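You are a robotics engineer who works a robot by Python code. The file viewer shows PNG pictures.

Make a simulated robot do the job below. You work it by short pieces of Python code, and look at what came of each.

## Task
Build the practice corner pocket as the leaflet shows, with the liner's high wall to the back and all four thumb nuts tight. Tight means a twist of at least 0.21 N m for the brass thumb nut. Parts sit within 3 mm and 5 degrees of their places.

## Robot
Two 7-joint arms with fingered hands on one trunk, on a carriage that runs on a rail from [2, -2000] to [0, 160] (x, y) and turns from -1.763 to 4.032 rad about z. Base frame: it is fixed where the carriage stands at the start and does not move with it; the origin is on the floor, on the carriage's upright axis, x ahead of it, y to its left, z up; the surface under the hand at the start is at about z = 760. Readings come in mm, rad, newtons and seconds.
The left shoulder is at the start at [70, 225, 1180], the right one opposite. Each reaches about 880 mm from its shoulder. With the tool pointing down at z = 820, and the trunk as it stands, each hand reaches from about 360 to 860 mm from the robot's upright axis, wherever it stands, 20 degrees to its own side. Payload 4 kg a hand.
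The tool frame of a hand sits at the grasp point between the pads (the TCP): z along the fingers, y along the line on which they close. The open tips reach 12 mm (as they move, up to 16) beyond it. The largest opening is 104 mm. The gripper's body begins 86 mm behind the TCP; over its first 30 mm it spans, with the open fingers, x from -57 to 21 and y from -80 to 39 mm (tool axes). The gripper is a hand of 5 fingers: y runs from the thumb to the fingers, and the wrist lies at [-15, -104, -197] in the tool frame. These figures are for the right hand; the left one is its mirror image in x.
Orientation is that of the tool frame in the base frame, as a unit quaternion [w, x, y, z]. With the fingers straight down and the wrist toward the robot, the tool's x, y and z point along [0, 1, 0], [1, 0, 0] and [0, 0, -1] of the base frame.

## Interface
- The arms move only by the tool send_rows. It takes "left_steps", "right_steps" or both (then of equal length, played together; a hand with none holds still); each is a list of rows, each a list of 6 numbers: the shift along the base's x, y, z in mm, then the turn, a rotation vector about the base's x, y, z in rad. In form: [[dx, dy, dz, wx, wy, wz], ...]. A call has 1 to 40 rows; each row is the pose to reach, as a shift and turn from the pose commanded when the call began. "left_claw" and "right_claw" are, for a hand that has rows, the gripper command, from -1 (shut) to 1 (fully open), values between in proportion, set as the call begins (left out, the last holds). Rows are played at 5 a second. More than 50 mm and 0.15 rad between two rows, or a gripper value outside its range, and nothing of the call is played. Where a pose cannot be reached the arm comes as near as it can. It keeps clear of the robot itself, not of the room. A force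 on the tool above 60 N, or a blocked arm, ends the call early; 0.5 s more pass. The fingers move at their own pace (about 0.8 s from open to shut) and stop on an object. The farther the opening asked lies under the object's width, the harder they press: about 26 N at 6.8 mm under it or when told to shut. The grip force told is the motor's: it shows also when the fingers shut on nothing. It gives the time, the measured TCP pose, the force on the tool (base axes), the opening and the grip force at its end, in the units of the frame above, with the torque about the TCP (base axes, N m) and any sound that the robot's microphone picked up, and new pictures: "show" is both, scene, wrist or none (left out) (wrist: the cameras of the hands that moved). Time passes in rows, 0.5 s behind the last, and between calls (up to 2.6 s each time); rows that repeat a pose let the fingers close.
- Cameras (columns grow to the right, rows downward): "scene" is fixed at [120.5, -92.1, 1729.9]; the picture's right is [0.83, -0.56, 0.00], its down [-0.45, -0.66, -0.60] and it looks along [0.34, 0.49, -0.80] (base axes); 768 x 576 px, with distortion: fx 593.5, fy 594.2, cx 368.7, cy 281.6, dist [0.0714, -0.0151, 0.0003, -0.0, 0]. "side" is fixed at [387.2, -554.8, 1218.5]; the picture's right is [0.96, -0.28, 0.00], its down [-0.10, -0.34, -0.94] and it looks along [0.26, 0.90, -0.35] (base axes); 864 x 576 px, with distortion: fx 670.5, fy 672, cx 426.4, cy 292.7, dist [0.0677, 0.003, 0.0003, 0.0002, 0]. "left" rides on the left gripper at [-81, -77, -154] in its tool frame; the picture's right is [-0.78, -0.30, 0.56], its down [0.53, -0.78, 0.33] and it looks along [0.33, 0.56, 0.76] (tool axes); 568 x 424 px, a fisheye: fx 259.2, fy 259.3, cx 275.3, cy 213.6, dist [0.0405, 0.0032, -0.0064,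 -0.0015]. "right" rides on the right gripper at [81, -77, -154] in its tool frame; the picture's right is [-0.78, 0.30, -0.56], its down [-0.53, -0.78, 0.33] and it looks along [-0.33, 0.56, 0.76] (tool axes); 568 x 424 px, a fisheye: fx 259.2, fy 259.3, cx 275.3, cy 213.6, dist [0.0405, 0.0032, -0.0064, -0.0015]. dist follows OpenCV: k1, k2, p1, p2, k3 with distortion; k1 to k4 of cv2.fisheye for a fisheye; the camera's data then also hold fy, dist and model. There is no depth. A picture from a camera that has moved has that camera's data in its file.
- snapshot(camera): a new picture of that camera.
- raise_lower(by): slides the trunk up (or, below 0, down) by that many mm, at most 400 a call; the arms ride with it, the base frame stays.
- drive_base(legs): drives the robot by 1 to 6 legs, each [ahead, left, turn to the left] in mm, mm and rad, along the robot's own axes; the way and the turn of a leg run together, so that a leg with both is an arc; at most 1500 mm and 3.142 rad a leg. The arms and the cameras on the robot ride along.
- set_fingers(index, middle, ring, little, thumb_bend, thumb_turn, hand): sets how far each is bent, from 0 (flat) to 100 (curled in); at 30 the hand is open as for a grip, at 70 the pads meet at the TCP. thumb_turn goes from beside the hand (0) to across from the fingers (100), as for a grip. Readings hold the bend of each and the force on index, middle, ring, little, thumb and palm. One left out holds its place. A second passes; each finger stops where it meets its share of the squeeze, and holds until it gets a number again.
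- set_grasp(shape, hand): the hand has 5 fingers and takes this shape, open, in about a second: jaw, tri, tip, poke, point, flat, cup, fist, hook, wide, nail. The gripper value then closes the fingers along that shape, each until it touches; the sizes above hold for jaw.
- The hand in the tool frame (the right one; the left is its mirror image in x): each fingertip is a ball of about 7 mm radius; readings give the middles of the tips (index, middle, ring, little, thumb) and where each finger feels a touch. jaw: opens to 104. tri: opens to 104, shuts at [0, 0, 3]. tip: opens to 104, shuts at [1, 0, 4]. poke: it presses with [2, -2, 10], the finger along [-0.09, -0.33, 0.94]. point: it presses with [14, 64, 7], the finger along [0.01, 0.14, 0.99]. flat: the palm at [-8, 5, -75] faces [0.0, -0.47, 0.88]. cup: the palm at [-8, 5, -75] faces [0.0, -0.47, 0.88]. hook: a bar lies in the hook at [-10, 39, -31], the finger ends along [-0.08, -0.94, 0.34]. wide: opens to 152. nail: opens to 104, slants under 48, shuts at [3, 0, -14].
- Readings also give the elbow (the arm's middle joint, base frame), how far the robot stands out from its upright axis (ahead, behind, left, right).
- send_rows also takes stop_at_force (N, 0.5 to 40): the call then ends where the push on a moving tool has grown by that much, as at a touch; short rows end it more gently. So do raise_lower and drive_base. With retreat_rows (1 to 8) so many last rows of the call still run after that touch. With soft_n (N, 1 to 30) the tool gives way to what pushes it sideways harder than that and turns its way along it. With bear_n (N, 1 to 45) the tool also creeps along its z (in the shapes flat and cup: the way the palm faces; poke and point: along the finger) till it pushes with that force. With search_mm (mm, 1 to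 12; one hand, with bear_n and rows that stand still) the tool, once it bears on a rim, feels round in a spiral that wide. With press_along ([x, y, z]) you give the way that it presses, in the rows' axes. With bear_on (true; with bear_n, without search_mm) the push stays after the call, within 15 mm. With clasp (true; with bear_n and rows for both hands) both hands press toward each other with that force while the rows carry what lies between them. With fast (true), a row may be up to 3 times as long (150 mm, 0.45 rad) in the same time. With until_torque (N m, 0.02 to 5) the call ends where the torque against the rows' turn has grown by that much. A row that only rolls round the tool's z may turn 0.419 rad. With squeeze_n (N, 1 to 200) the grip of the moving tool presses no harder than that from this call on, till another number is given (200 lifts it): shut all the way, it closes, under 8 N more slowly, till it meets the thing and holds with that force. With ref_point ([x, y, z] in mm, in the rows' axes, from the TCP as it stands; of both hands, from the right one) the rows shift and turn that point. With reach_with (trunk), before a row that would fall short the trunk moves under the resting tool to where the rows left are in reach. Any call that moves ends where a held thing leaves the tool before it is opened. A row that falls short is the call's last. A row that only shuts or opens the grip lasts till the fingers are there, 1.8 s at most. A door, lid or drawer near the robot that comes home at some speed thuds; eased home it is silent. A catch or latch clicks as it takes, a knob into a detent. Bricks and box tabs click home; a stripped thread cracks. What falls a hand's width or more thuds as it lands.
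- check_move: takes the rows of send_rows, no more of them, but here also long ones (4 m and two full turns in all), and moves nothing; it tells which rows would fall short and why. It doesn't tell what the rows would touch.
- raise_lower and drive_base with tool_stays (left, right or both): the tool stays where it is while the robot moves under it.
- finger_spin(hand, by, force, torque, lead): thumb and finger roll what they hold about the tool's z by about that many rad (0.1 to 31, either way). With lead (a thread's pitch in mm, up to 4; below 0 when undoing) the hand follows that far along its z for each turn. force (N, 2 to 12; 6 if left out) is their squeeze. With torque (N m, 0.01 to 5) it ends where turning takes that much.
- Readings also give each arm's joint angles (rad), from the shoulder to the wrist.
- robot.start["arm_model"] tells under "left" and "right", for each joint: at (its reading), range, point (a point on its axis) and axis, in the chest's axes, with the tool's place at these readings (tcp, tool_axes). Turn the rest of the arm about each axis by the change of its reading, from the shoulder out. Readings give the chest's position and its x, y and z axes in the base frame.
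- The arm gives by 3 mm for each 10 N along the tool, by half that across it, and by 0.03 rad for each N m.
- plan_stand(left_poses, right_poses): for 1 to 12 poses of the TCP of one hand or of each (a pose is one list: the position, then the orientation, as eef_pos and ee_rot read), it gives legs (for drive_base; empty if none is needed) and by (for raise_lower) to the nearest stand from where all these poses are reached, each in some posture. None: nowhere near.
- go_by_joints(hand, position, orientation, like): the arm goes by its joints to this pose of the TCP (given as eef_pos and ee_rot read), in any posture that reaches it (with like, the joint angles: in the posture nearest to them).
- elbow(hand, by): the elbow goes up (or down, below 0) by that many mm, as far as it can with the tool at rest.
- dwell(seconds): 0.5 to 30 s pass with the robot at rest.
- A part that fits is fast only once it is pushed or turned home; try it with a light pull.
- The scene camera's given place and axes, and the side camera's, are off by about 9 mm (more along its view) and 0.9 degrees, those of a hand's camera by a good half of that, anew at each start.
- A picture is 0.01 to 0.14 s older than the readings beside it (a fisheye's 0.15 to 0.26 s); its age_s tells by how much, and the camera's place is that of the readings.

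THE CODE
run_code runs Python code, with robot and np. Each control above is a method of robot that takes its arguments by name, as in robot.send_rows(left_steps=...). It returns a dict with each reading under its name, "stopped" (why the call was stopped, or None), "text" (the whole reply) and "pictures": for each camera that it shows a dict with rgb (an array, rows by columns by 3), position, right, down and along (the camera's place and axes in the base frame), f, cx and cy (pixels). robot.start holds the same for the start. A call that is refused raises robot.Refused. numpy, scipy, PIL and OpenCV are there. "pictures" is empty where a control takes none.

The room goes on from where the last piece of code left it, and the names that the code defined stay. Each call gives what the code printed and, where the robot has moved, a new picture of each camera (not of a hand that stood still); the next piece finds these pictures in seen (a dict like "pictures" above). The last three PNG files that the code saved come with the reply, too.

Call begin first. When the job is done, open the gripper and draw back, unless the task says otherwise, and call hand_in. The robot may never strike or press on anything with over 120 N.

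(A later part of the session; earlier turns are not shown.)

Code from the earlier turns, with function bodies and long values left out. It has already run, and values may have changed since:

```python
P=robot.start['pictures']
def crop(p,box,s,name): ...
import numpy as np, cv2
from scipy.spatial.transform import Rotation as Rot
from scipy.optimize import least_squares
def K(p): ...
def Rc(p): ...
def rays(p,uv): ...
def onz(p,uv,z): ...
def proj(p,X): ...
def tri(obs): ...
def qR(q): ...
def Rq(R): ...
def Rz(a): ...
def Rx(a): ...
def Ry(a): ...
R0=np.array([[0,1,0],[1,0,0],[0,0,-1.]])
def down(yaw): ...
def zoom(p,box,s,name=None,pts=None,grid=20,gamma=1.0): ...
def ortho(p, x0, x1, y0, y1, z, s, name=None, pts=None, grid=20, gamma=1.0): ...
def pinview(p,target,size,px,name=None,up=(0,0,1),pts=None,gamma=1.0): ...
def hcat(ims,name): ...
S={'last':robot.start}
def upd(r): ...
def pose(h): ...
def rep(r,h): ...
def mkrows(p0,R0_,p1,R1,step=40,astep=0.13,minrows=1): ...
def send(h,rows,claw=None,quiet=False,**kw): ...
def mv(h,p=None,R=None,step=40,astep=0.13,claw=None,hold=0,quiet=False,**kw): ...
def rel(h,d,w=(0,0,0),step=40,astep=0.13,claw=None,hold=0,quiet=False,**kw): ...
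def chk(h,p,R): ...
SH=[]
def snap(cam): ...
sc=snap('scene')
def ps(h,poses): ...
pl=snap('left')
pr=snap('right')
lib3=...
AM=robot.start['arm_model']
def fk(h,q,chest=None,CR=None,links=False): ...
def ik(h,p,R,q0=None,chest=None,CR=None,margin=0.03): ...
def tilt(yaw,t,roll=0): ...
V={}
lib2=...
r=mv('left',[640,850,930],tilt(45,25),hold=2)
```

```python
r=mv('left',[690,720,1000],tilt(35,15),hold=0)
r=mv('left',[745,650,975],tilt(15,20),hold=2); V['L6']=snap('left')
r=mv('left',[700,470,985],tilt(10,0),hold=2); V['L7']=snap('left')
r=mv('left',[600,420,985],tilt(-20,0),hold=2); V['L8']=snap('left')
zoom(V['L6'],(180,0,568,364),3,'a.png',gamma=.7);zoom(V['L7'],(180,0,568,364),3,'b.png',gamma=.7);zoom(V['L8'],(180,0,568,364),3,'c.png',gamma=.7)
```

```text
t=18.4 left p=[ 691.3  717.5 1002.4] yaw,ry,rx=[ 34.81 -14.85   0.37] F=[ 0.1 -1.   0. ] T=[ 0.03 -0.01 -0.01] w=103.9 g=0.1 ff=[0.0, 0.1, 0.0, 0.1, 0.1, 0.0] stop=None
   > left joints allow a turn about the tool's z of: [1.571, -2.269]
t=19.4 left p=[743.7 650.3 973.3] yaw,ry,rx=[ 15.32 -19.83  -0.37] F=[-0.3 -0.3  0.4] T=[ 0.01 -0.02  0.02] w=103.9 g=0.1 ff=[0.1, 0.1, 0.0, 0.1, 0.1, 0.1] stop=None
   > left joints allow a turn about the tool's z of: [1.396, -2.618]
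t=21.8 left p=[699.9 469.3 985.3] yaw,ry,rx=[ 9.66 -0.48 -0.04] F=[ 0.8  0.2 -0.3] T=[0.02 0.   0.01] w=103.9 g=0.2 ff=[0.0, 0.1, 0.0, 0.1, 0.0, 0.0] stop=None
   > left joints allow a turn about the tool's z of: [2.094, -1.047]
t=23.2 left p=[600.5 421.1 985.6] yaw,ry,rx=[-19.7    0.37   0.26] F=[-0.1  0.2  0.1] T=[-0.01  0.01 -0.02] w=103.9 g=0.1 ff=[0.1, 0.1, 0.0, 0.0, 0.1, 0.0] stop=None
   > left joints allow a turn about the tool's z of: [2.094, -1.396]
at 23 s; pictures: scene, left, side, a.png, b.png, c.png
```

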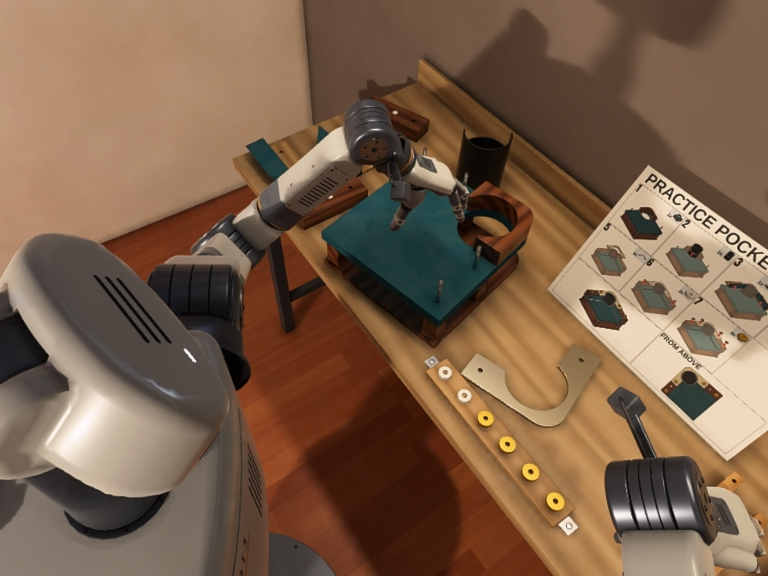

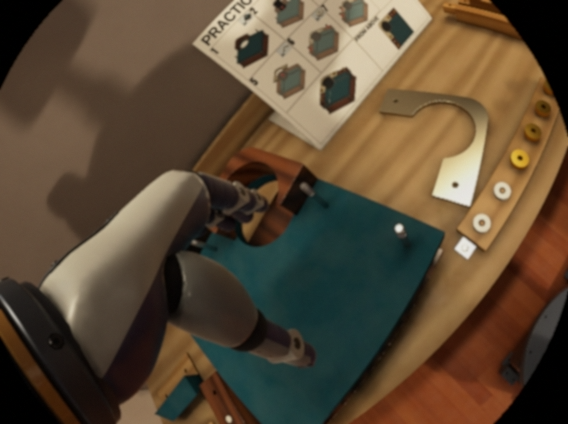

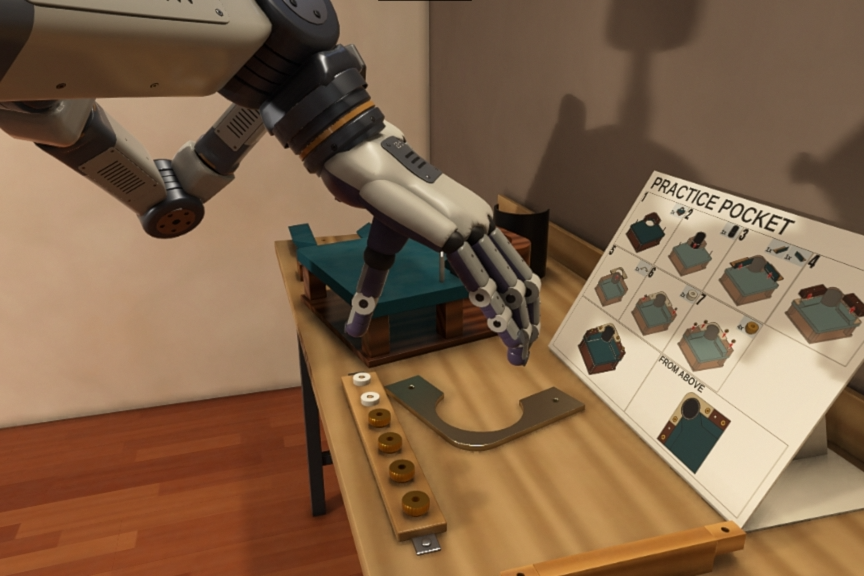

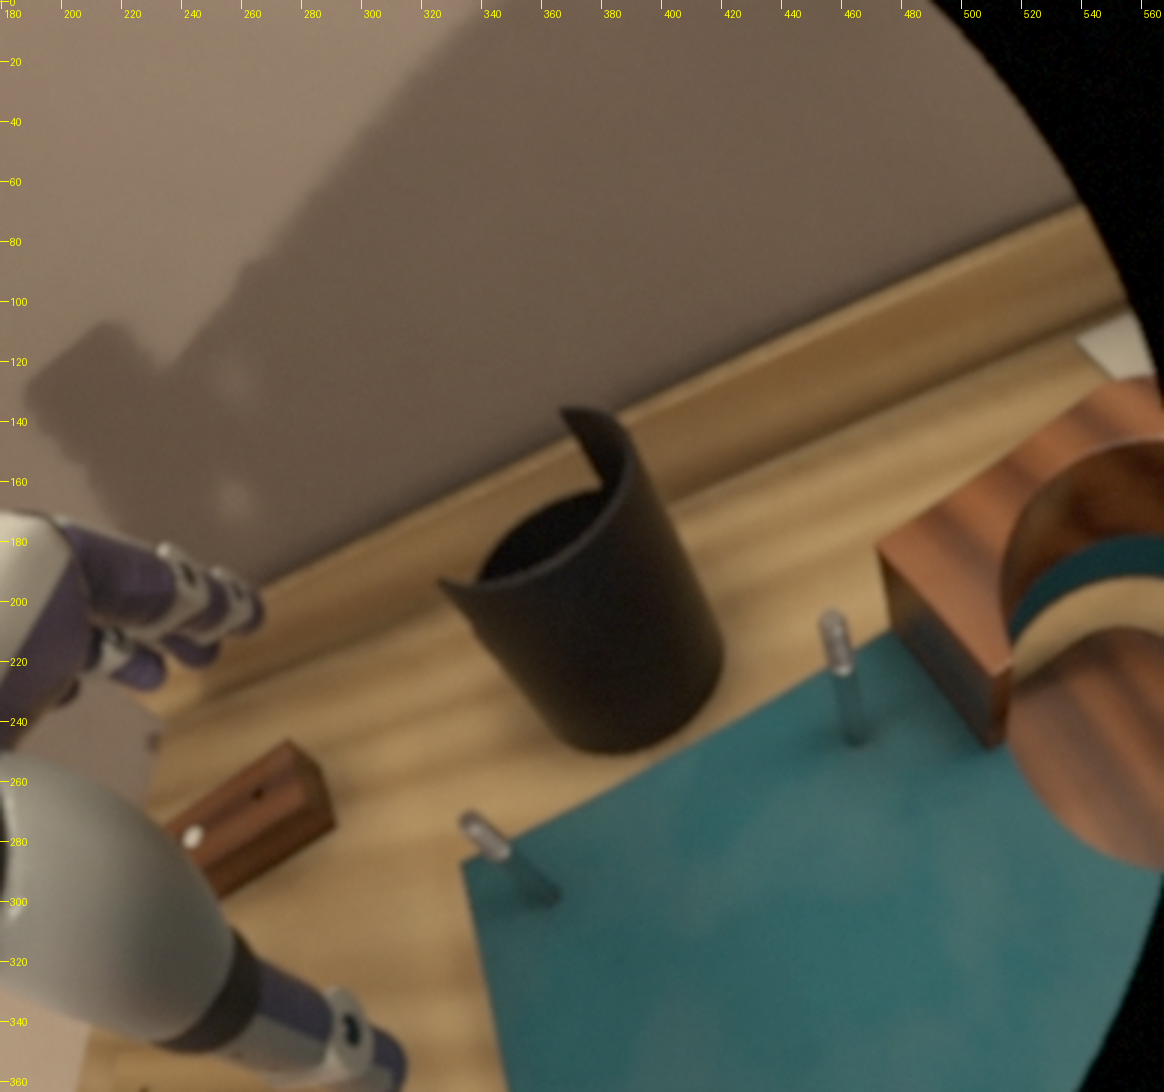

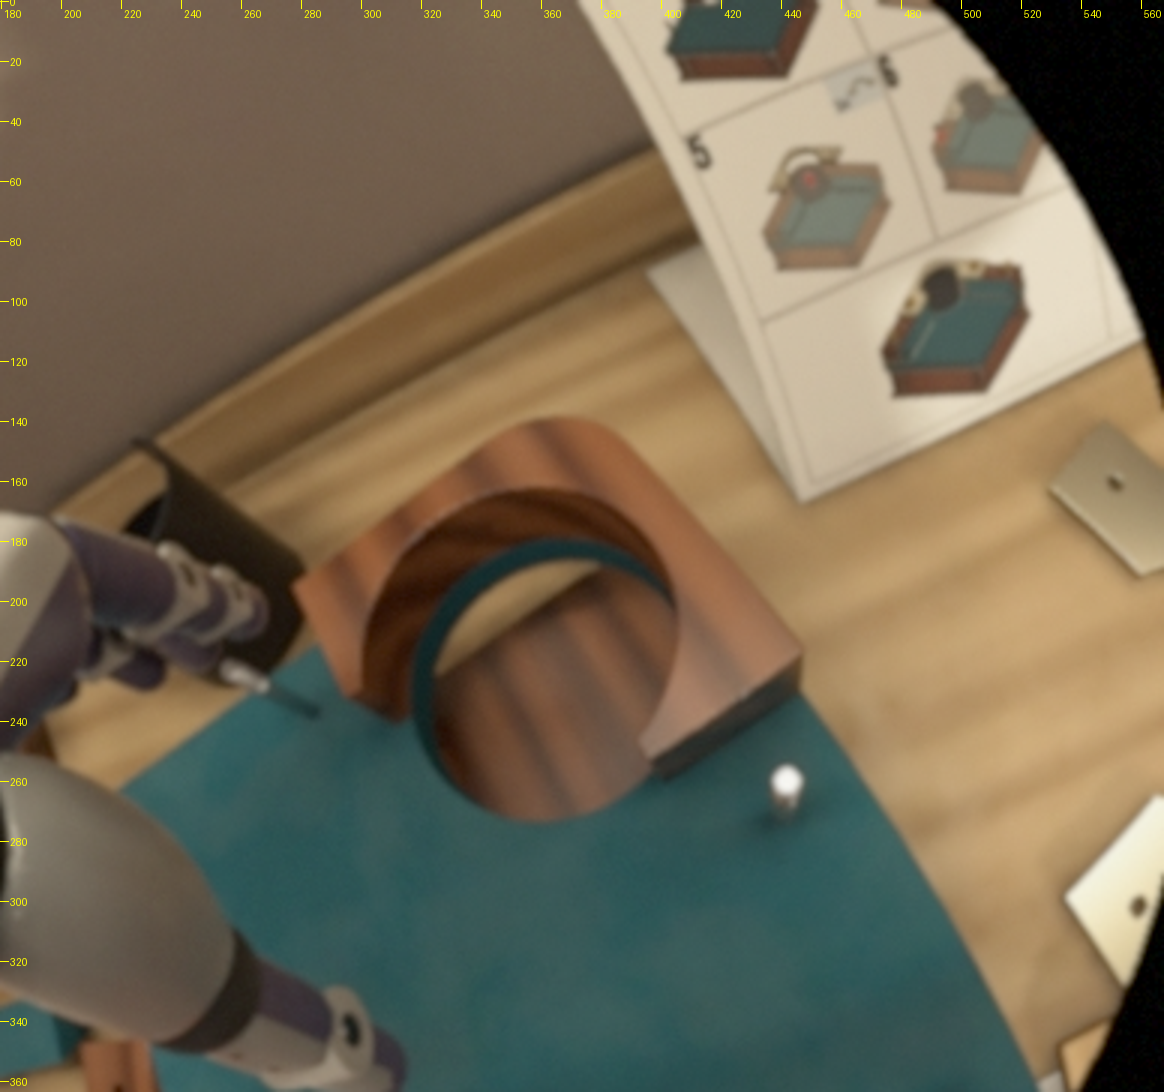

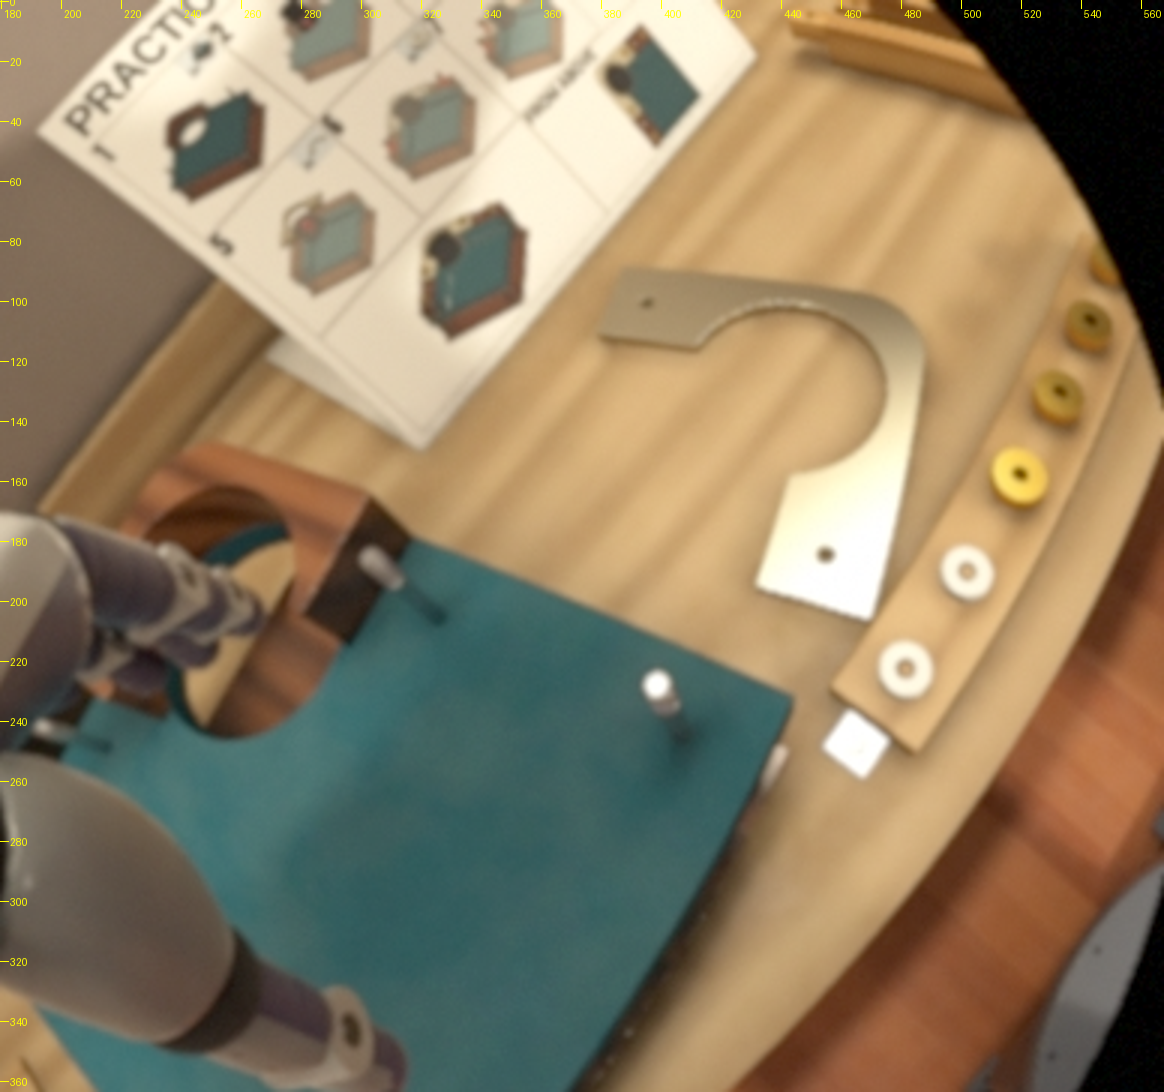

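```python
r=mv('left',[480,700,1020],tilt(20,0),hold=0)
V['R0']=SH[0]
chk('right',[560,200,1000],tilt(10,0))
r=mv('right',[560,60,980],tilt(-15,0),hold=2); V['R1']=snap('right')
r=mv('right',[560,220,1000],tilt(15,0),hold=2); V['R2']=snap('right')
chk('right',[560,370,1020],tilt(45,20))
r=mv('right',[540,350,1020],tilt(45,20),hold=2); V['R3']=snap('right')
zoom(V['R1'],(0,60,388,424),3,'a.png',gamma=.8);zoom(V['R2'],(0,0,388,364),3,'b.png',gamma=.8);zoom(V['R3'],(0,40,388,404),3,'c.png',gamma=.8)
```

```text
t=25.4 left p=[ 482.1  701.2 1020.1] yaw,ry,rx=[19.79  0.12 -0.23] F=[-0.6  0.6  0.9] T=[0.03 0.01 0.  ] w=103.9 g=0.1 ff=[0.0, 0.0, 0.1, 0.0, 0.1, 0.0] stop=None
   > left joints allow a turn about the tool's z of: [1.745, -1.222]
every row is in reach
right fingertips at the last pose, as now bent (base frame): [[616.0, 217.0, 998.0], [620.0, 200.0, 997.0], [623.0, 183.0, 1001.0], [624.0, 168.0, 1020.0], [502.0, 190.0, 999.0]]
t=27.5 right p=[559.3  61.5 980.2] yaw,ry,rx=[-14.95   0.07  -0.09] F=[ 0.  -0.5 -0.3] T=[0.01 0.04 0.  ] w=103.3 g=0.0 ff=[0.0, 0.0, 0.0, 0.0, 0.0, 0.0] stop=None
   > right joints allow a turn about the tool's z of: [0.873, -0.873]
t=29.3 right p=[ 561.6  218.3 1000.7] yaw,ry,rx=[14.79  0.07  0.09] F=[-0.6 -0.4  0.3] T=[ 0.02  0.   -0.01] w=103.3 g=0.0 ff=[0.1, 0.1, 0.1, 0.0, 0.0, 0.1] stop=None
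   > right joints allow a turn about the tool's z of: [0.0, -0.524]
right hand would fall short: row 1, 2, 3, 4 (row 1: the arm would meet the robot's body; short by 29.0 mm and 0.122 rad; no clear posture reaches the last pose from here; with reach_with the robot looks for a place from which the rows are in reach)
right fingertips at the last pose, as now bent (base frame): [[594.0, 415.0, 1037.0], [607.0, 403.0, 1037.0], [618.0, 391.0, 1040.0], [623.0, 374.0, 1058.0], [521.0, 332.0, 998.0]]
t=29.8 right p=[ 556.2  244.2 1005.4] yaw,ry,rx=[21.01 -3.9   0.6 ] F=[-0.2 -0.3 -0.6] T=[-0.05  0.02  0.  ] w=103.3 g=0.0 ff=[0.0, 0.0, 0.0, 0.1, 0.1, 0.1] stop=None
   > right hand out of reach, approached as far as the arm can: row 2 (row 2: the arm would meet the robot's body; short by 27.0 mm and 0.122 rad)
   > right joints allow a turn about the tool's z of: [0.0, -0.349]
at 30 s; pictures: scene, right, left, side, a.png, b.png, c.png
```

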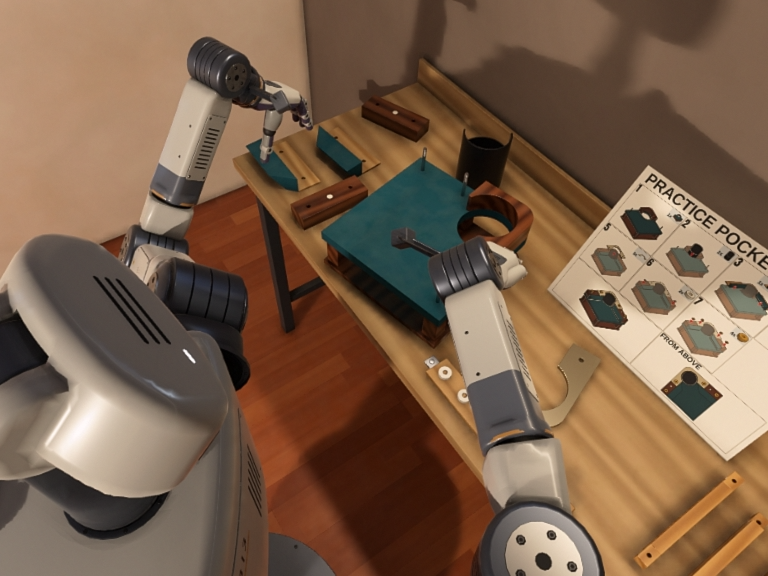

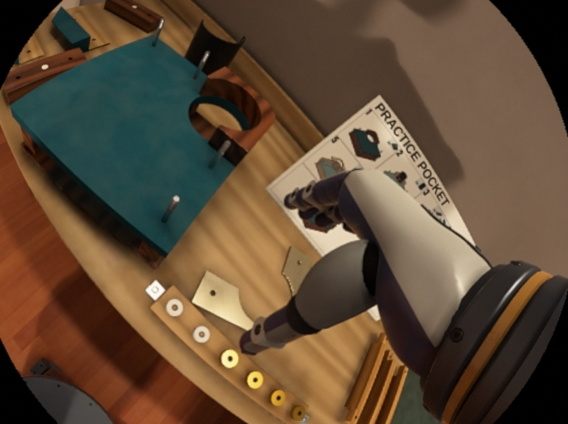

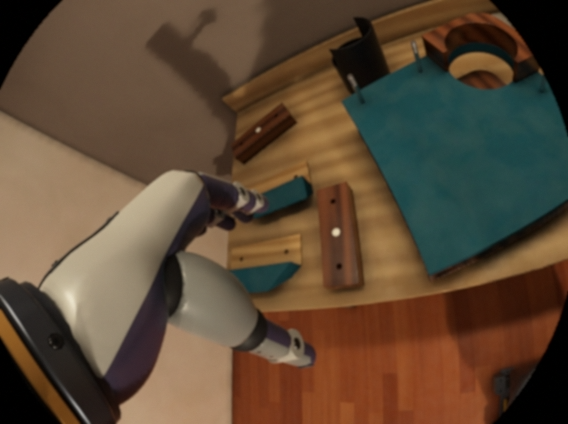

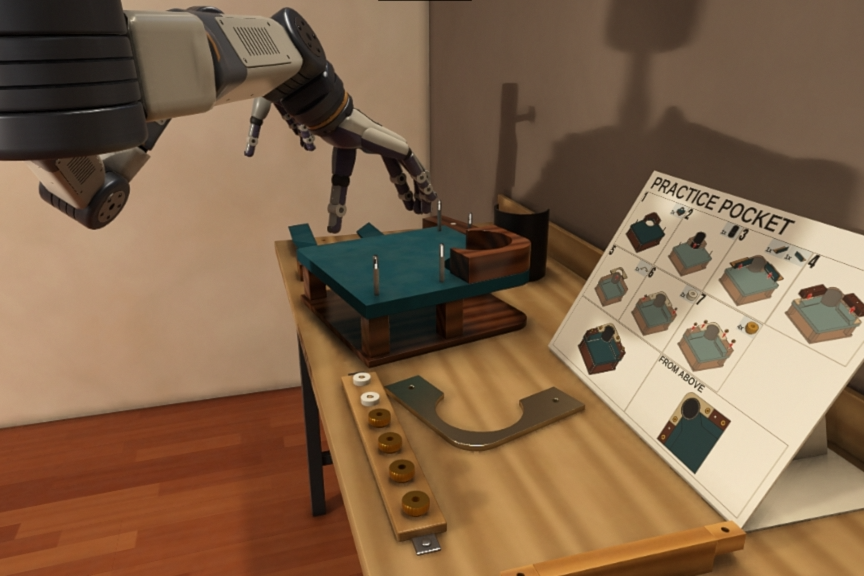

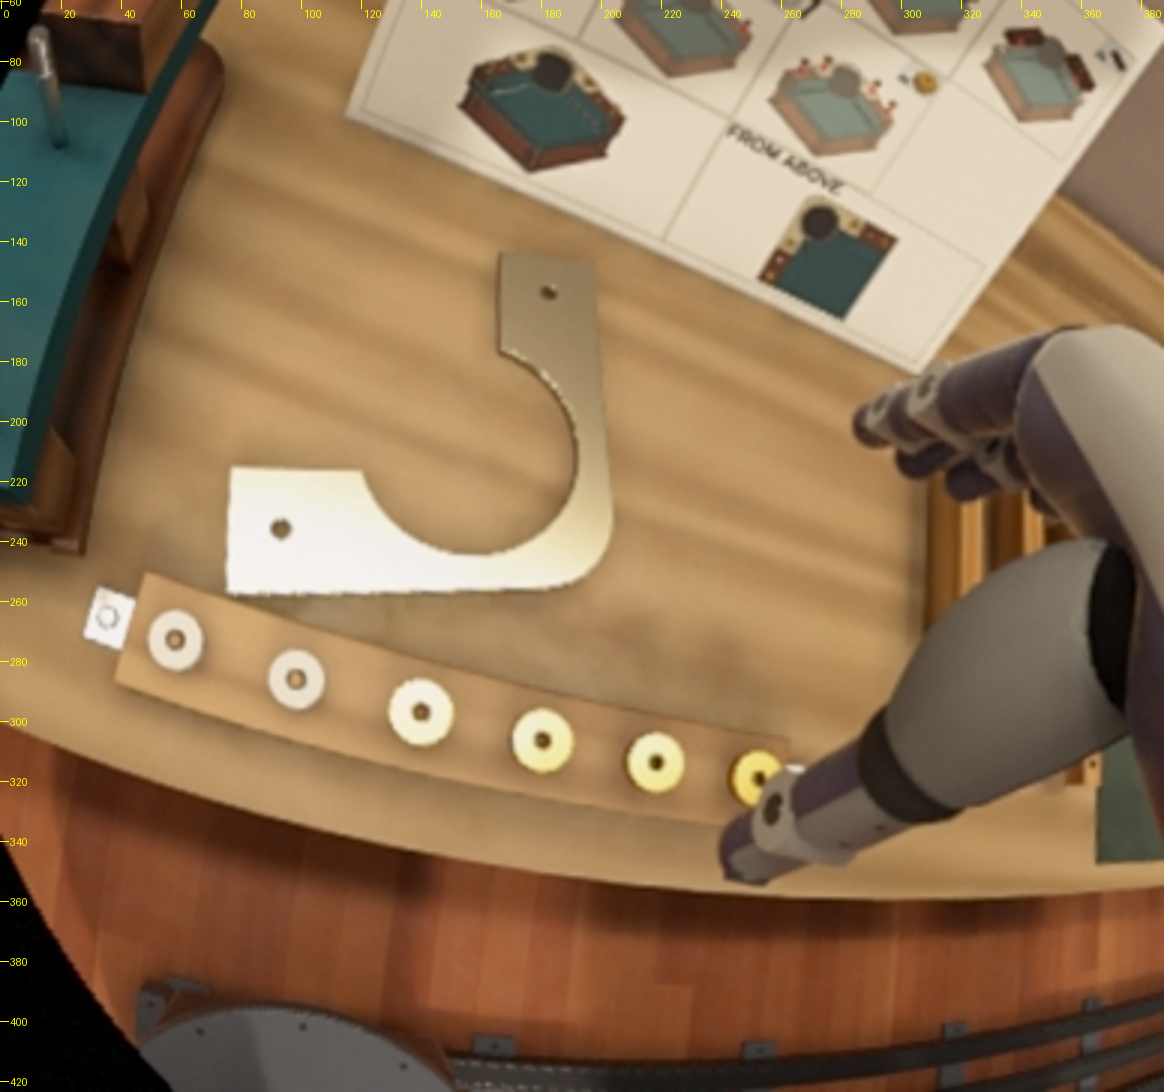

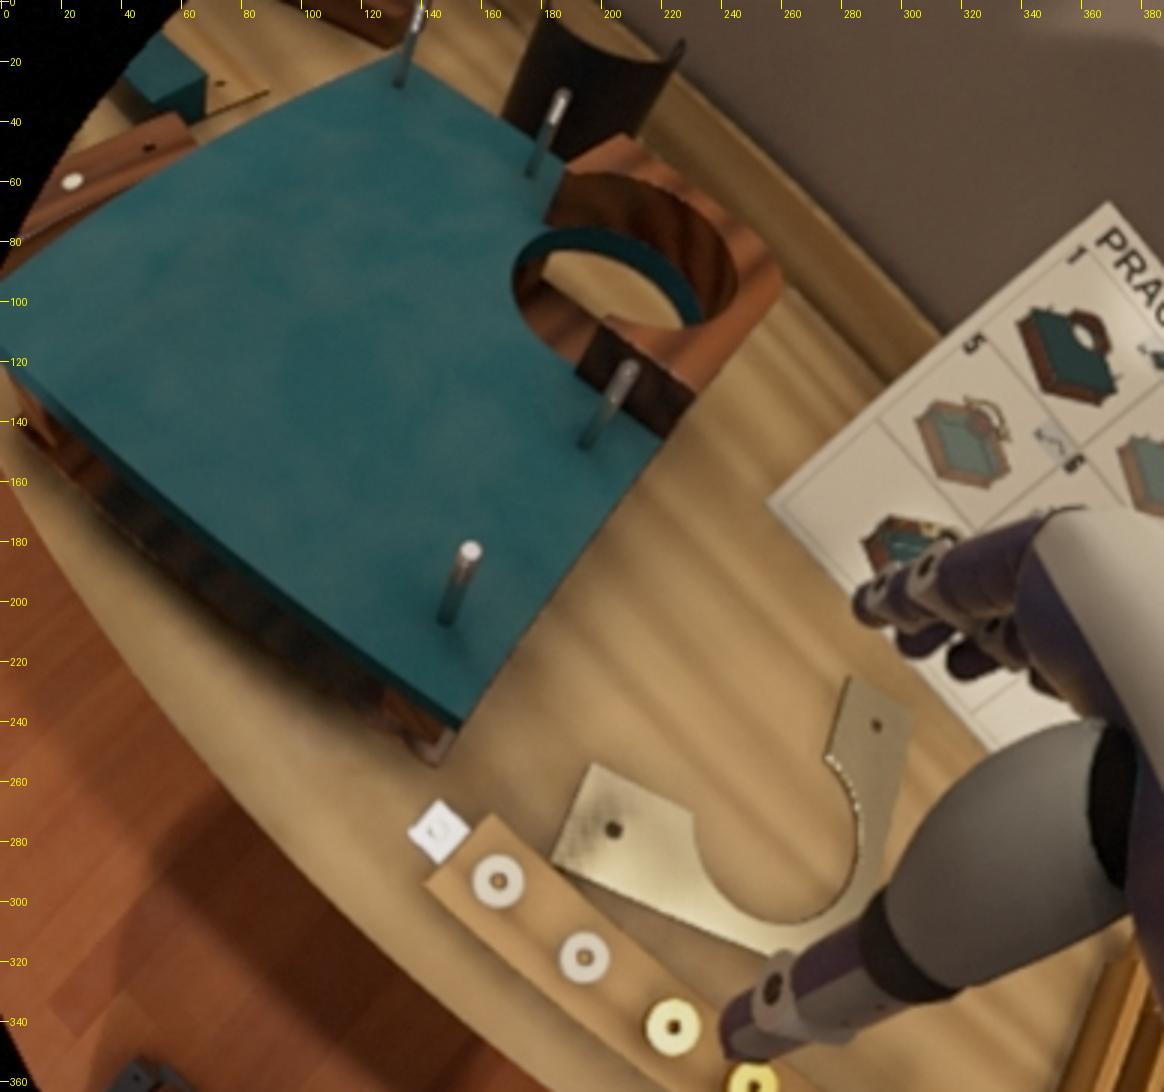

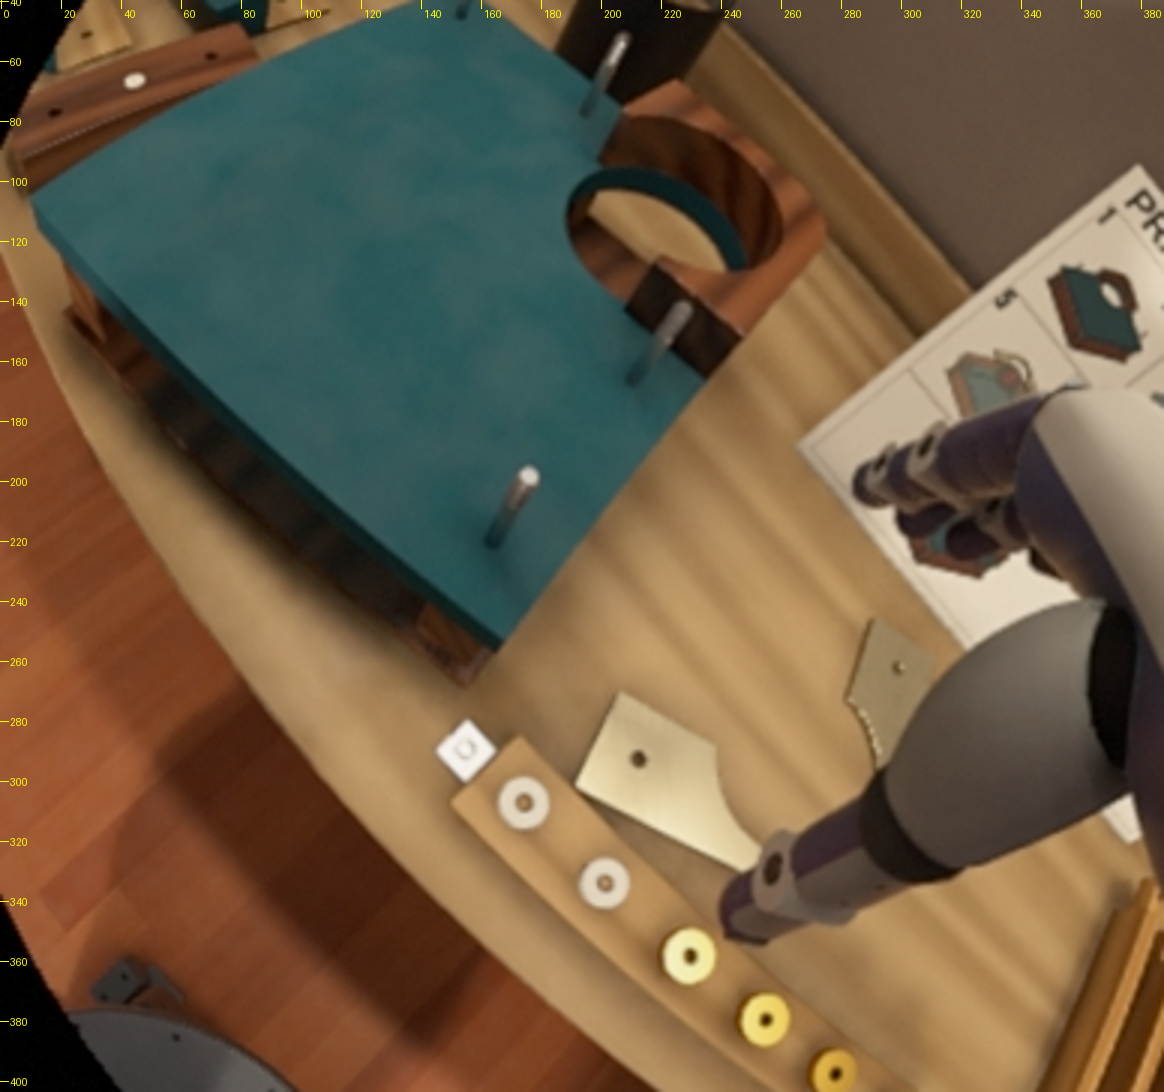

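```python
V['L9']=snap('left'); V['SC']=snap('scene'); V['SD']=snap('side')
r=mv('right',[520,-60,1020],tilt(-20,0),hold=2); V['R4']=snap('right')
V['SC0']=dict(P['scene'],cam='scene'); V['SD0']=dict(P['side'],cam='side'); V['RS']=dict(P['right'],cam='right')
lib4=r'''
def blob(p,uv,r,sign):
    g=p['rgb'].astype(float)@[.4,.45,.15]; u,v=uv; s=6
    for it in range(3):
        n=int(2*(r+2)*s); gx=(np.arange(n)-(n-1)/2)/s; X,Y=np.meshgrid(gx,gx)
        a=cv2.remap(g.astype(np.float32),(X+u).astype(np.float32),(Y+v).astype(np.float32),cv2.INTER_CUBIC)*sign
        rr=np.hypot(X,Y); ring=(rr>r)&(rr<r+1.5)
        A=np.c_[np.ones(ring.sum()),X[ring],Y[ring]]; c=np.linalg.lstsq(A,a[ring],rcond=None)[0]
        d=a-(c[0]+c[1]*X+c[2]*Y); m=d[rr<r].max(); w=np.clip(d/m-.35,0,.3)*(rr<r)
        u+=(w*X).sum()/w.sum(); v+=(w*Y).sum()/w.sum()
    return np.array([u,v])
CAL=globals().get('CAL',{c:np.zeros(6) for c in('left','right','scene','side')})
def cor(p,d=None,e=None):
    if p.get('cor'): return p
    d=CAL[p['cam']] if d is None else d
    if e is not None: d=d+e
    R=Rc(p); q=dict(p); q['position']=np.array(p['position'])+R@d[:3]; R=R@Rot.from_rotvec(d[3:]).as_matrix()
    q['right'],q['down'],q['along']=R.T; q['cor']=True; return q
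def bundle(OB,V,verbose=True,pv=(0.3,0.001),extra=None):
    names=sorted({n for v in OB for n in OB[v]}); names=[n for n in names if sum(n in OB[v] for v in OB)>=2]
    X0=np.array([tri([(cor(V[v]),OB[v][n][:2]) for v in OB if n in OB[v]])[0] for n in names])
    cams=list(CAL); vs=list(OB); ix={n:i for i,n in enumerate(names)}
    pr={'left':[3,3,4,.008,.008,.008],'right':[3,3,4,.008,.008,.008],'scene':[6,6,9,.012,.012,.012],'side':[6,6,9,.012,.012,.012]}
    def un(x): return x[:24].reshape(4,6),x[24:24+6*len(vs)].reshape(-1,6),x[24+6*len(vs):].reshape(-1,3)
    def f(x,det=False):
        C,E,X=un(x); o=[]; D={}
        for j,v in enumerate(vs):
            c=V[v]['cam']; q=cor(V[v],C[cams.index(c)],E[j]); ns=[n for n in OB[v] if n in ix]
            e=proj(q,X[[ix[n] for n in ns]])-np.array([OB[v][n][:2] for n in ns]); sg=np.array([OB[v][n][2] for n in ns])
            o.append((e/sg[:,None]).ravel()); D[v]=dict(zip(ns,e))
            o.append(E[j]/np.repeat(pv,3)*(1 if c in('left','right') else 100))
        for i,c in enumerate(cams): o.append(C[i]/pr[c])
        if extra: o.append(np.array(extra({n:X[ix[n]] for n in names})))
        return D if det else np.concatenate(o)
    x0=np.r_[np.array([CAL[c] for c in cams]).ravel(),np.zeros(6*len(vs)),X0.ravel()]
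    xs=np.r_[np.tile([1,1,1,.003,.003,.003],4+len(vs)),np.ones(X0.size)]
    s=least_squares(f,x0,x_scale=xs,loss='soft_l1',f_scale=1.5,max_nfev=30)
    C,E,X=un(s.x); sd=np.sqrt(np.diag(np.linalg.inv(s.jac.T@s.jac))); Cs,_,Xs=un(sd)
    for i,c in enumerate(cams): CAL[c]=C[i].copy()
    if verbose:
        for i,c in enumerate(cams): print(c,C[i][:3],np.degrees(C[i][3:]),'+-',Cs[i][:3],np.degrees(Cs[i][3:]))
        D=f(s.x,True)
        for j,v in enumerate(vs): print(v,'rms %.2f'%np.sqrt(np.mean([e@e for e in D[v].values()])),E[j][:3],np.degrees(E[j][3:]),{n:e.round(1).tolist() for n,e in D[v].items() if np.linalg.norm(e)>1.0})
        for n in names: print(n,X[ix[n]],Xs[ix[n]])
    return {n:X[ix[n]] for n in names},{v:cor(V[v],None,E[j]) for j,v in enumerate(vs)}
'''
open('lib4.py','w').write(lib4); exec(lib4)
def z3(x,y,ox,oy,s=3): return (ox+x/s-.5,oy+y/s-.5)
raw={
'L3':(180,60,3,dict(RBw=(716,185),RBl=(626,208),RBr=(810,164),CBl=(593,442),CBr=(801,466),CAl=(436,667),CAr=(625,757),RAf=(926,697),RAw=(871,841),RAn=(803,982))),
'L4':(180,40,3,dict(CAl=(500,505),CAr=(750,511),RAf=(1019,331),RAw=(1041,468),RAn=(1051,626))),
'L5':(180,60,3,dict(RBw=(662,341),RBl=(564,374),RBr=(767,306),CBl=(511,642),CBr=(746,666),CAr=(497,1021),RAf=(873,971))),
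'L6':(180,0,3,dict(RBw=(193,836),RBr=(258,794))),
'L7':(180,0,3,dict(P2=(1115,483),P1=(1138,906),S3=(787,780))),
'L8':(180,0,3,dict(P2=(647,302),P1=(825,554),S4=(657,684),N1=(1020,473),N2=(1060,391),N3=(1091,320))),
'L2':(150-418,0,2,dict(RBr=(1105,405),CBr=(1135,570),CAl=(1002,730),CAr=(1096,745),RAf=(1208,670),RAw=(1204,748),RAn=(1200,827))),
'L1':(150,0,2,dict(P2=(733,176),P1=(814,370),CAl=(103,767),CAr=(175,749),RAn=(267,782),S4=(794,398))),
'R1':(0,60,3,dict(P2=(549,292),P1=(281,528),N1=(421,712),N2=(542,740),N3=(656,762))),
'R2':(0,0,3,dict(P2=(876,725),P1=(613,830),N1=(674,1026),S4=(470,551),RAw=(72,181),RAf=(149,148),CBr=(220,84))),
'R3':(0,40,3,dict(P2=(899,667),P1=(639,759),N1=(690,956),N2=(766,1019),N3=(836,1073),S4=(528,476),RAw=(134,80),RAf=(211,56),RAn=(55,112),CAr=(86,35))),
}
OB={}
def kind(n): return (1,6) if n.endswith('w') else ((1,5.5) if n[0]=='S' else (-1,4.5))
for v,(ox,oy,s,d) in raw.items():
    OB[v]={}
    for n,(x,y) in d.items():
        uv=z3(x,y,ox,oy,s); sg,r=kind(n)
        if v in('L4','L3','L5') and n[:2]=='RA': r+=2.5
        if n[0]=='N': r=3.5
        b=blob(V[v],uv,r,sg)
        if np.linalg.norm(b-uv)>1.0: print('moved',v,n,b-uv); b=np.array(uv)
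        OB[v][n]=(b[0],b[1],0.3)
OB['SC']={}
for n,uv in dict(RBw=(394.6,111.8),RBl=(376.8,103.8),RBr=(413,120.2),CAl=(280.7,151.2),CAr=(302.8,177.3),RAw=(329.2,196),RAf=(350,186.6),RAn=(308.5,206)).items():
    b=blob(V['SC'],uv,4 if n[-1]=='w' else 2.8,1 if n[-1]=='w' else -1); OB['SC'][n]=(*b,0.3)
OB['SC0']={}
for n,uv in dict(P1=(480,370),P2=(581,360),N1=(485.5,418),N2=(507.5,444),N3=(530.5,471),N4=(555.5,501)).items():
    b=blob(V['SC0'],uv,3.5,-1); OB['SC0'][n]=(*b,0.3)
OB['SD0']={}
for n,uv in dict(P1=(411,386),P2=(556,399.5),N1=(379.5,414),N2=(389.5,438.5),N3=(401.5,466),N4=(415.5,498)).items():
    b=blob(V['SD0'],uv,4,-1); OB['SD0'][n]=(*b,0.6)
X,VC=bundle(OB,V)
```

```text
t=32.1 right p=[ 520.2  -58.5 1019.6] yaw,ry,rx=[-19.79  -0.08   0.51] F=[ 0.6  0.2 -0.4] T=[ 0.02  0.01 -0.02] w=103.3 g=0.1 ff=[0.1, 0.0, 0.0, 0.0, 0.0, 0.1] stop=None
   > right joints allow a turn about the tool's z of: [1.92, -0.873]
moved R3 P2 [-0.85  0.58]
left [ 2.52 -4.29  8.91] [-0.13  0.09 -0.16] +- [1.05 1.4  1.72] [0.13 0.14 0.12]
right [ 1.47  0.7  -1.73] [ 0.01 -0.27  0.19] +- [1.65 1.19 1.72] [0.18 0.2  0.13]
scene [ -0.51  -2.57 -24.85] [-0.09  0.4  -0.41] +- [3.24 3.3  3.03] [0.14 0.15 0.14]
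side [ 0.47  0.25 -8.45] [-0.75  0.16  0.65] +- [3.83 4.32 4.91] [0.28 0.24 0.33]
L3 rms 0.22 [-0.43  0.07  0.16] [ 0.01 -0.13  0.  ] {}
L4 rms 0.11 [ 0.03  0.14 -0.06] [-0.02  0.01  0.02] {}
L5 rms 0.25 [ 0.82 -0.78 -0.4 ] [ 0.04  0.15 -0.08] {}
L6 rms 0.28 [-0.13  0.24 -0.06] [-0.12 -0.05  0.  ] {}
L7 rms 0.12 [ 0.06  0.01 -0.12] [-0.01  0.03 -0.  ] {}
L8 rms 0.19 [ 0.08 -0.03  0.03] [ 0.02 -0.    0.02] {}
L2 rms 0.29 [-0.36  0.    0.22] [ 0.02 -0.04  0.09] {}
L1 rms 0.21 [ 0.19 -0.03  0.19] [ 0.01  0.04 -0.06] {}
R1 rms 0.13 [ 0.01 -0.03 -0.05] [ 0.02 -0.01 -0.01] {}
R2 rms 0.35 [-0.87 -0.08 -0.12] [ 0.12 -0.2  -0.12] {}
R3 rms 0.54 [0.95 0.12 0.16] [-1.49  0.31  0.77] {'P2': [-1.3, 0.9]}
SC rms 0.15 [-0.  0. -0.] [-0. -0.  0.] {}
SC0 rms 0.08 [ 0. -0. -0.] [ 0.  0. -0.] {}
SD0 rms 0.16 [ 0.  0. -0.] [-0.  0.  0.] {}
CAl [576.93 947.59 766.35] [1.18 1.43 2.41]
CAr [575.38 837.6  766.54] [1.04 1.16 2.19]
CBl [718.13 920.6  763.34] [1.75 2.5  3.74]
CBr [728.78 809.87 765.13] [1.34 1.46 2.43]
N1 [527.46 132.52 785.49] [1.16 1.18 2.29]
N2 [527.44  77.5  785.65] [1.23 1.3  2.27]
N3 [527.37  22.55 785.58] [1.3  1.44 2.26]
N4 [527.14 -32.58 785.79] [1.45 1.59 2.49]
P1 [590.08 214.54 766.35] [1.15 1.11 2.29]
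P2 [761.88 126.79 765.4 ] [1.57 1.49 2.41]
RAf [635.32 726.12 795.61] [1.05 1.13 2.09]
RAn [525.69 726.63 795.62] [0.91 0.98 2.06]
RAw [580.43 726.41 796.44] [0.98 1.06 2.07]
RBl [859.71 941.53 791.84] [2.53 2.69 3.29]
RBr [898.01 837.28 791.48] [1.82 1.88 2.52]
RBw [878.92 889.3  791.72] [1.91 2.11 2.68]
S4 [571.99 335.76 919.87] [1.02 1.04 2.08]
at 32 s; pictures: scene, right, side
```

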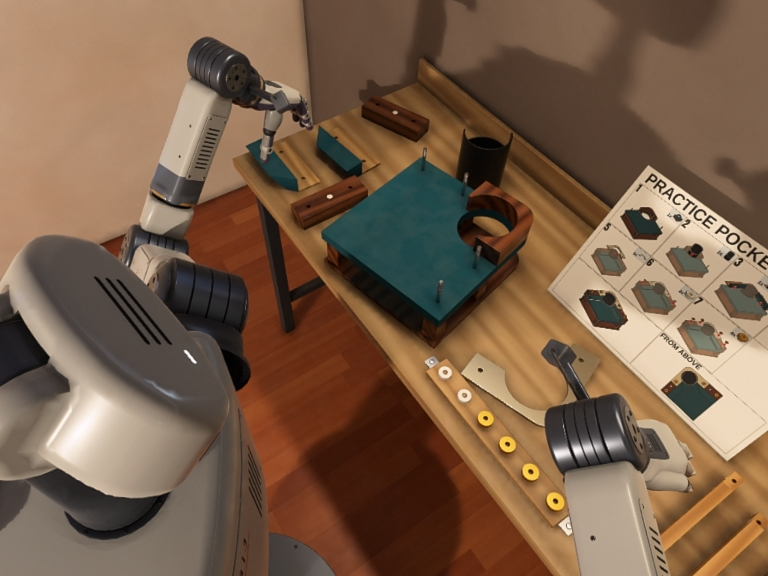

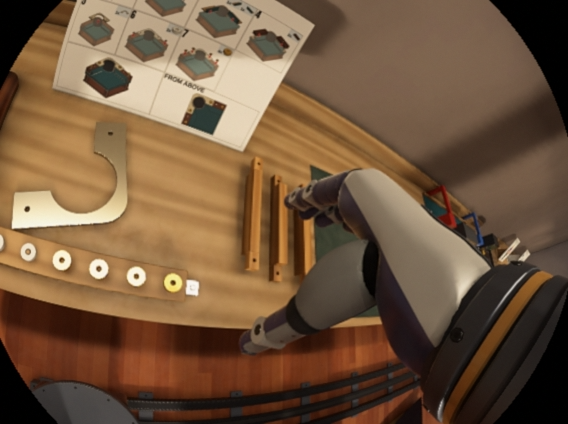

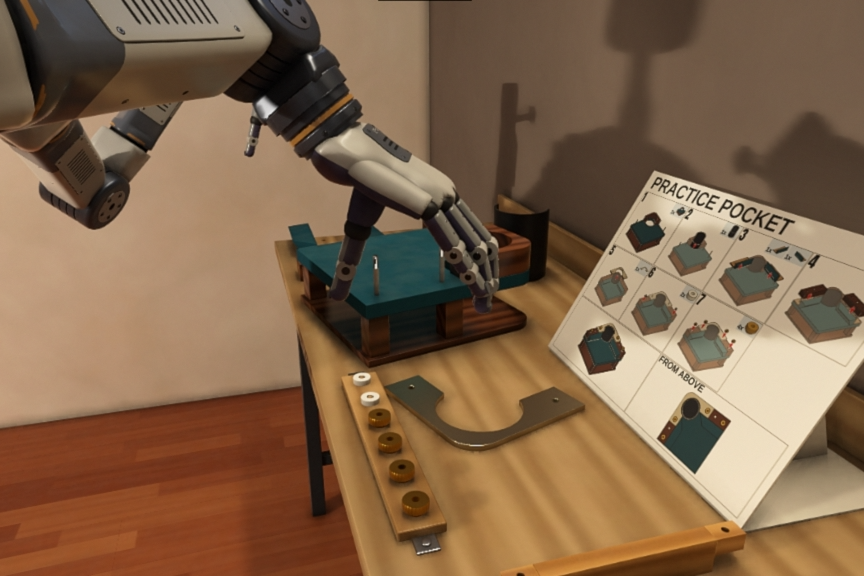

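```python
OB.pop('R3',None)
V['L0']=pl; V['R5']=pr; V['R6']=SH[1]
def auto(v,names,sg=0.3,tol=1.5):
    OB.setdefault(v,{})
    q=cor(V[v])
    for n in names:
        uv=proj(q,X[n])[0]; D=np.linalg.norm(X[n]-q['position']); s,_=kind(n)
        r=(7 if n[-1]=='w' else 4.5)*q['f']/D+1.3
        if n[0]=='N': r=5*q['f']/D+.6
        b=blob(V[v],uv,r,s)
        if np.linalg.norm(b-uv)<tol: OB[v][n]=(*b,sg)
        else: print('skip',v,n,b-uv)
auto('L9',['RBw','RAw','RAf','RAn','CAl','CAr'],tol=2.5)
auto('L0',['P1','P2','N1','RAw'],tol=2.5)
auto('R4',['P1','P2','N1','N2','N3','N4'],tol=2.5)
auto('R0',['P1','P2','N1','N2'],tol=2.5)
auto('RS',['P1','P2','N1','N2','N3','N4'],tol=2.5)
auto('R5',['P2','N2','N3','N4'],tol=2.5)
auto('R6',['P2'],tol=2.5)
OB['SC']['CBl']=(*blob(V['SC'],(335.4,137),2.5,-1),0.6); OB['SC']['CBr']=(*blob(V['SC'],(363.2,160.3),2.5,-1),0.6)
lib4=lib4.replace("[3,3,4,.008,.008,.008]","[4,4,9,.008,.008,.008]").replace("[6,6,9,.012,.012,.012]","[7,7,20,.012,.012,.012]"); exec(lib4)
def extra(X):
    z=lambda n:X[n][2]
    e=[(z(a)-z(b))/0.3 for a,b in [('CAl','CAr'),('CBl','CBr'),('CAl','CBl'),('RAf','RAn'),('RAf','RBl'),('RAf','RBr'),('RAw','RBw'),('P1','P2'),('N1','N2'),('N1','N3'),('N1','N4')]]
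    d=lambda a,b:np.linalg.norm(X[a]-X[b])
    e+=[(d('RAf','RAn')-d(a,b))/0.3 for a,b in [('RBl','RBr'),('CAl','CAr'),('CBl','CBr')]]
    return e
X,VC=bundle(OB,V,extra=extra)
d=lambda a,b:np.linalg.norm(X[a]-X[b])
print(d('RAf','RAn'),d('P1','P2'),d('N1','N4'))
```

```text
left [ 2.15 -6.05  9.65] [-0.06  0.1  -0.17] +- [1.1  1.22 1.74] [0.09 0.1  0.09]
right [ 0.28  1.12 -1.45] [ 0.48 -0.13  0.12] +- [1.51 1.11 1.75] [0.11 0.12 0.09]
scene [  1.39  -0.25 -22.39] [ 0.09  0.39 -0.54] +- [2.93 2.81 2.33] [0.11 0.13 0.11]
side [ 3.13 -0.31 -6.12] [-0.69  0.05  0.39] +- [3.4  4.19 3.82] [0.26 0.21 0.27]
L3 rms 0.20 [-0.23 -0.04  0.16] [ 0.05 -0.04  0.02] {}
L4 rms 0.13 [-0.02  0.11  0.05] [-0.02 -0.01  0.02] {}
L5 rms 0.24 [ 1.3  -1.07 -0.4 ] [ 0.05  0.16 -0.13] {}
L6 rms 0.40 [-0.3   0.29 -0.08] [-0.21 -0.18  0.01] {}
L7 rms 0.22 [ 0.06  0.06 -0.18] [-0.02  0.05  0.01] {}
L8 rms 0.18 [-0.1   0.19  0.19] [-0.03 -0.11  0.02] {}
L2 rms 0.28 [-0.52  0.03  0.29] [ 0.01 -0.08  0.08] {}
L1 rms 0.19 [-0.05 -0.05 -0.06] [-0.01  0.   -0.04] {}
R1 rms 0.13 [ 0.04 -0.07 -0.04] [0.01 0.01 0.01] {}
R2 rms 0.11 [-0.15  0.06 -0.02] [-0.01 -0.05 -0.02] {}
SC rms 0.14 [-0.  0. -0.] [-0. -0.  0.] {}
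SC0 rms 0.13 [ 0. -0.  0.] [ 0.  0. -0.] {}
SD0 rms 0.16 [ 0. -0. -0.] [-0.  0.  0.] {}
L9 rms 0.31 [ 0.42 -0.   -0.13] [-0.    0.11 -0.02] {}
L0 rms 0.41 [ 0.2  -0.14  0.13] [ 0.06  0.08 -0.02] {}
R4 rms 0.18 [0.28 0.22 0.1 ] [-0.07  0.13 -0.01] {}
R0 rms 0.22 [-0.04 -0.2   0.11] [ 0.06 -0.    0.01] {}
RS rms 0.10 [ 0.07 -0.06  0.04] [0.02 0.03 0.01] {}
R5 rms 0.11 [-0.09 -0.14 -0.12] [ 0.02 -0.04  0.04] {}
R6 rms 0.37 [-0.07  0.24 -0.06] [-0.04 -0.02 -0.03] {}
CAl [579.42 948.52 766.4 ] [0.98 1.13 2.36]
CAr [577.73 838.59 766.44] [0.86 0.99 2.36]
CBl [719.76 919.58 766.39] [1.14 1.28 2.37]
CBr [730.99 810.23 766.38] [1.07 1.16 2.38]
N1 [529.68 132.88 786.71] [0.84 0.86 2.22]
N2 [529.8   77.99 786.76] [0.88 0.89 2.23]
N3 [529.96  23.26 786.71] [0.94 0.94 2.23]
N4 [530.08 -31.55 786.67] [1.   0.99 2.23]
P1 [591.99 214.68 767.72] [0.81 0.87 2.24]
P2 [763.26 127.62 767.72] [1.05 1.07 2.24]
RAf [637.77 726.88 795.48] [0.87 0.95 2.25]
RAn [527.85 727.48 795.45] [0.75 0.84 2.25]
RAw [582.66 727.31 796.43] [0.81 0.89 2.27]
RBl [859.63 939.57 795.53] [1.39 1.51 2.27]
RBr [897.53 836.27 795.36] [1.39 1.43 2.27]
RBw [877.76 887.2  796.34] [1.4  1.49 2.28]
S4 [573.96 335.31 920.26] [0.78 0.91 2.18]
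109.91817155269523 192.12691708428227 164.43006833620248
at 32 s; pictures: none, as the robot has not moved
```

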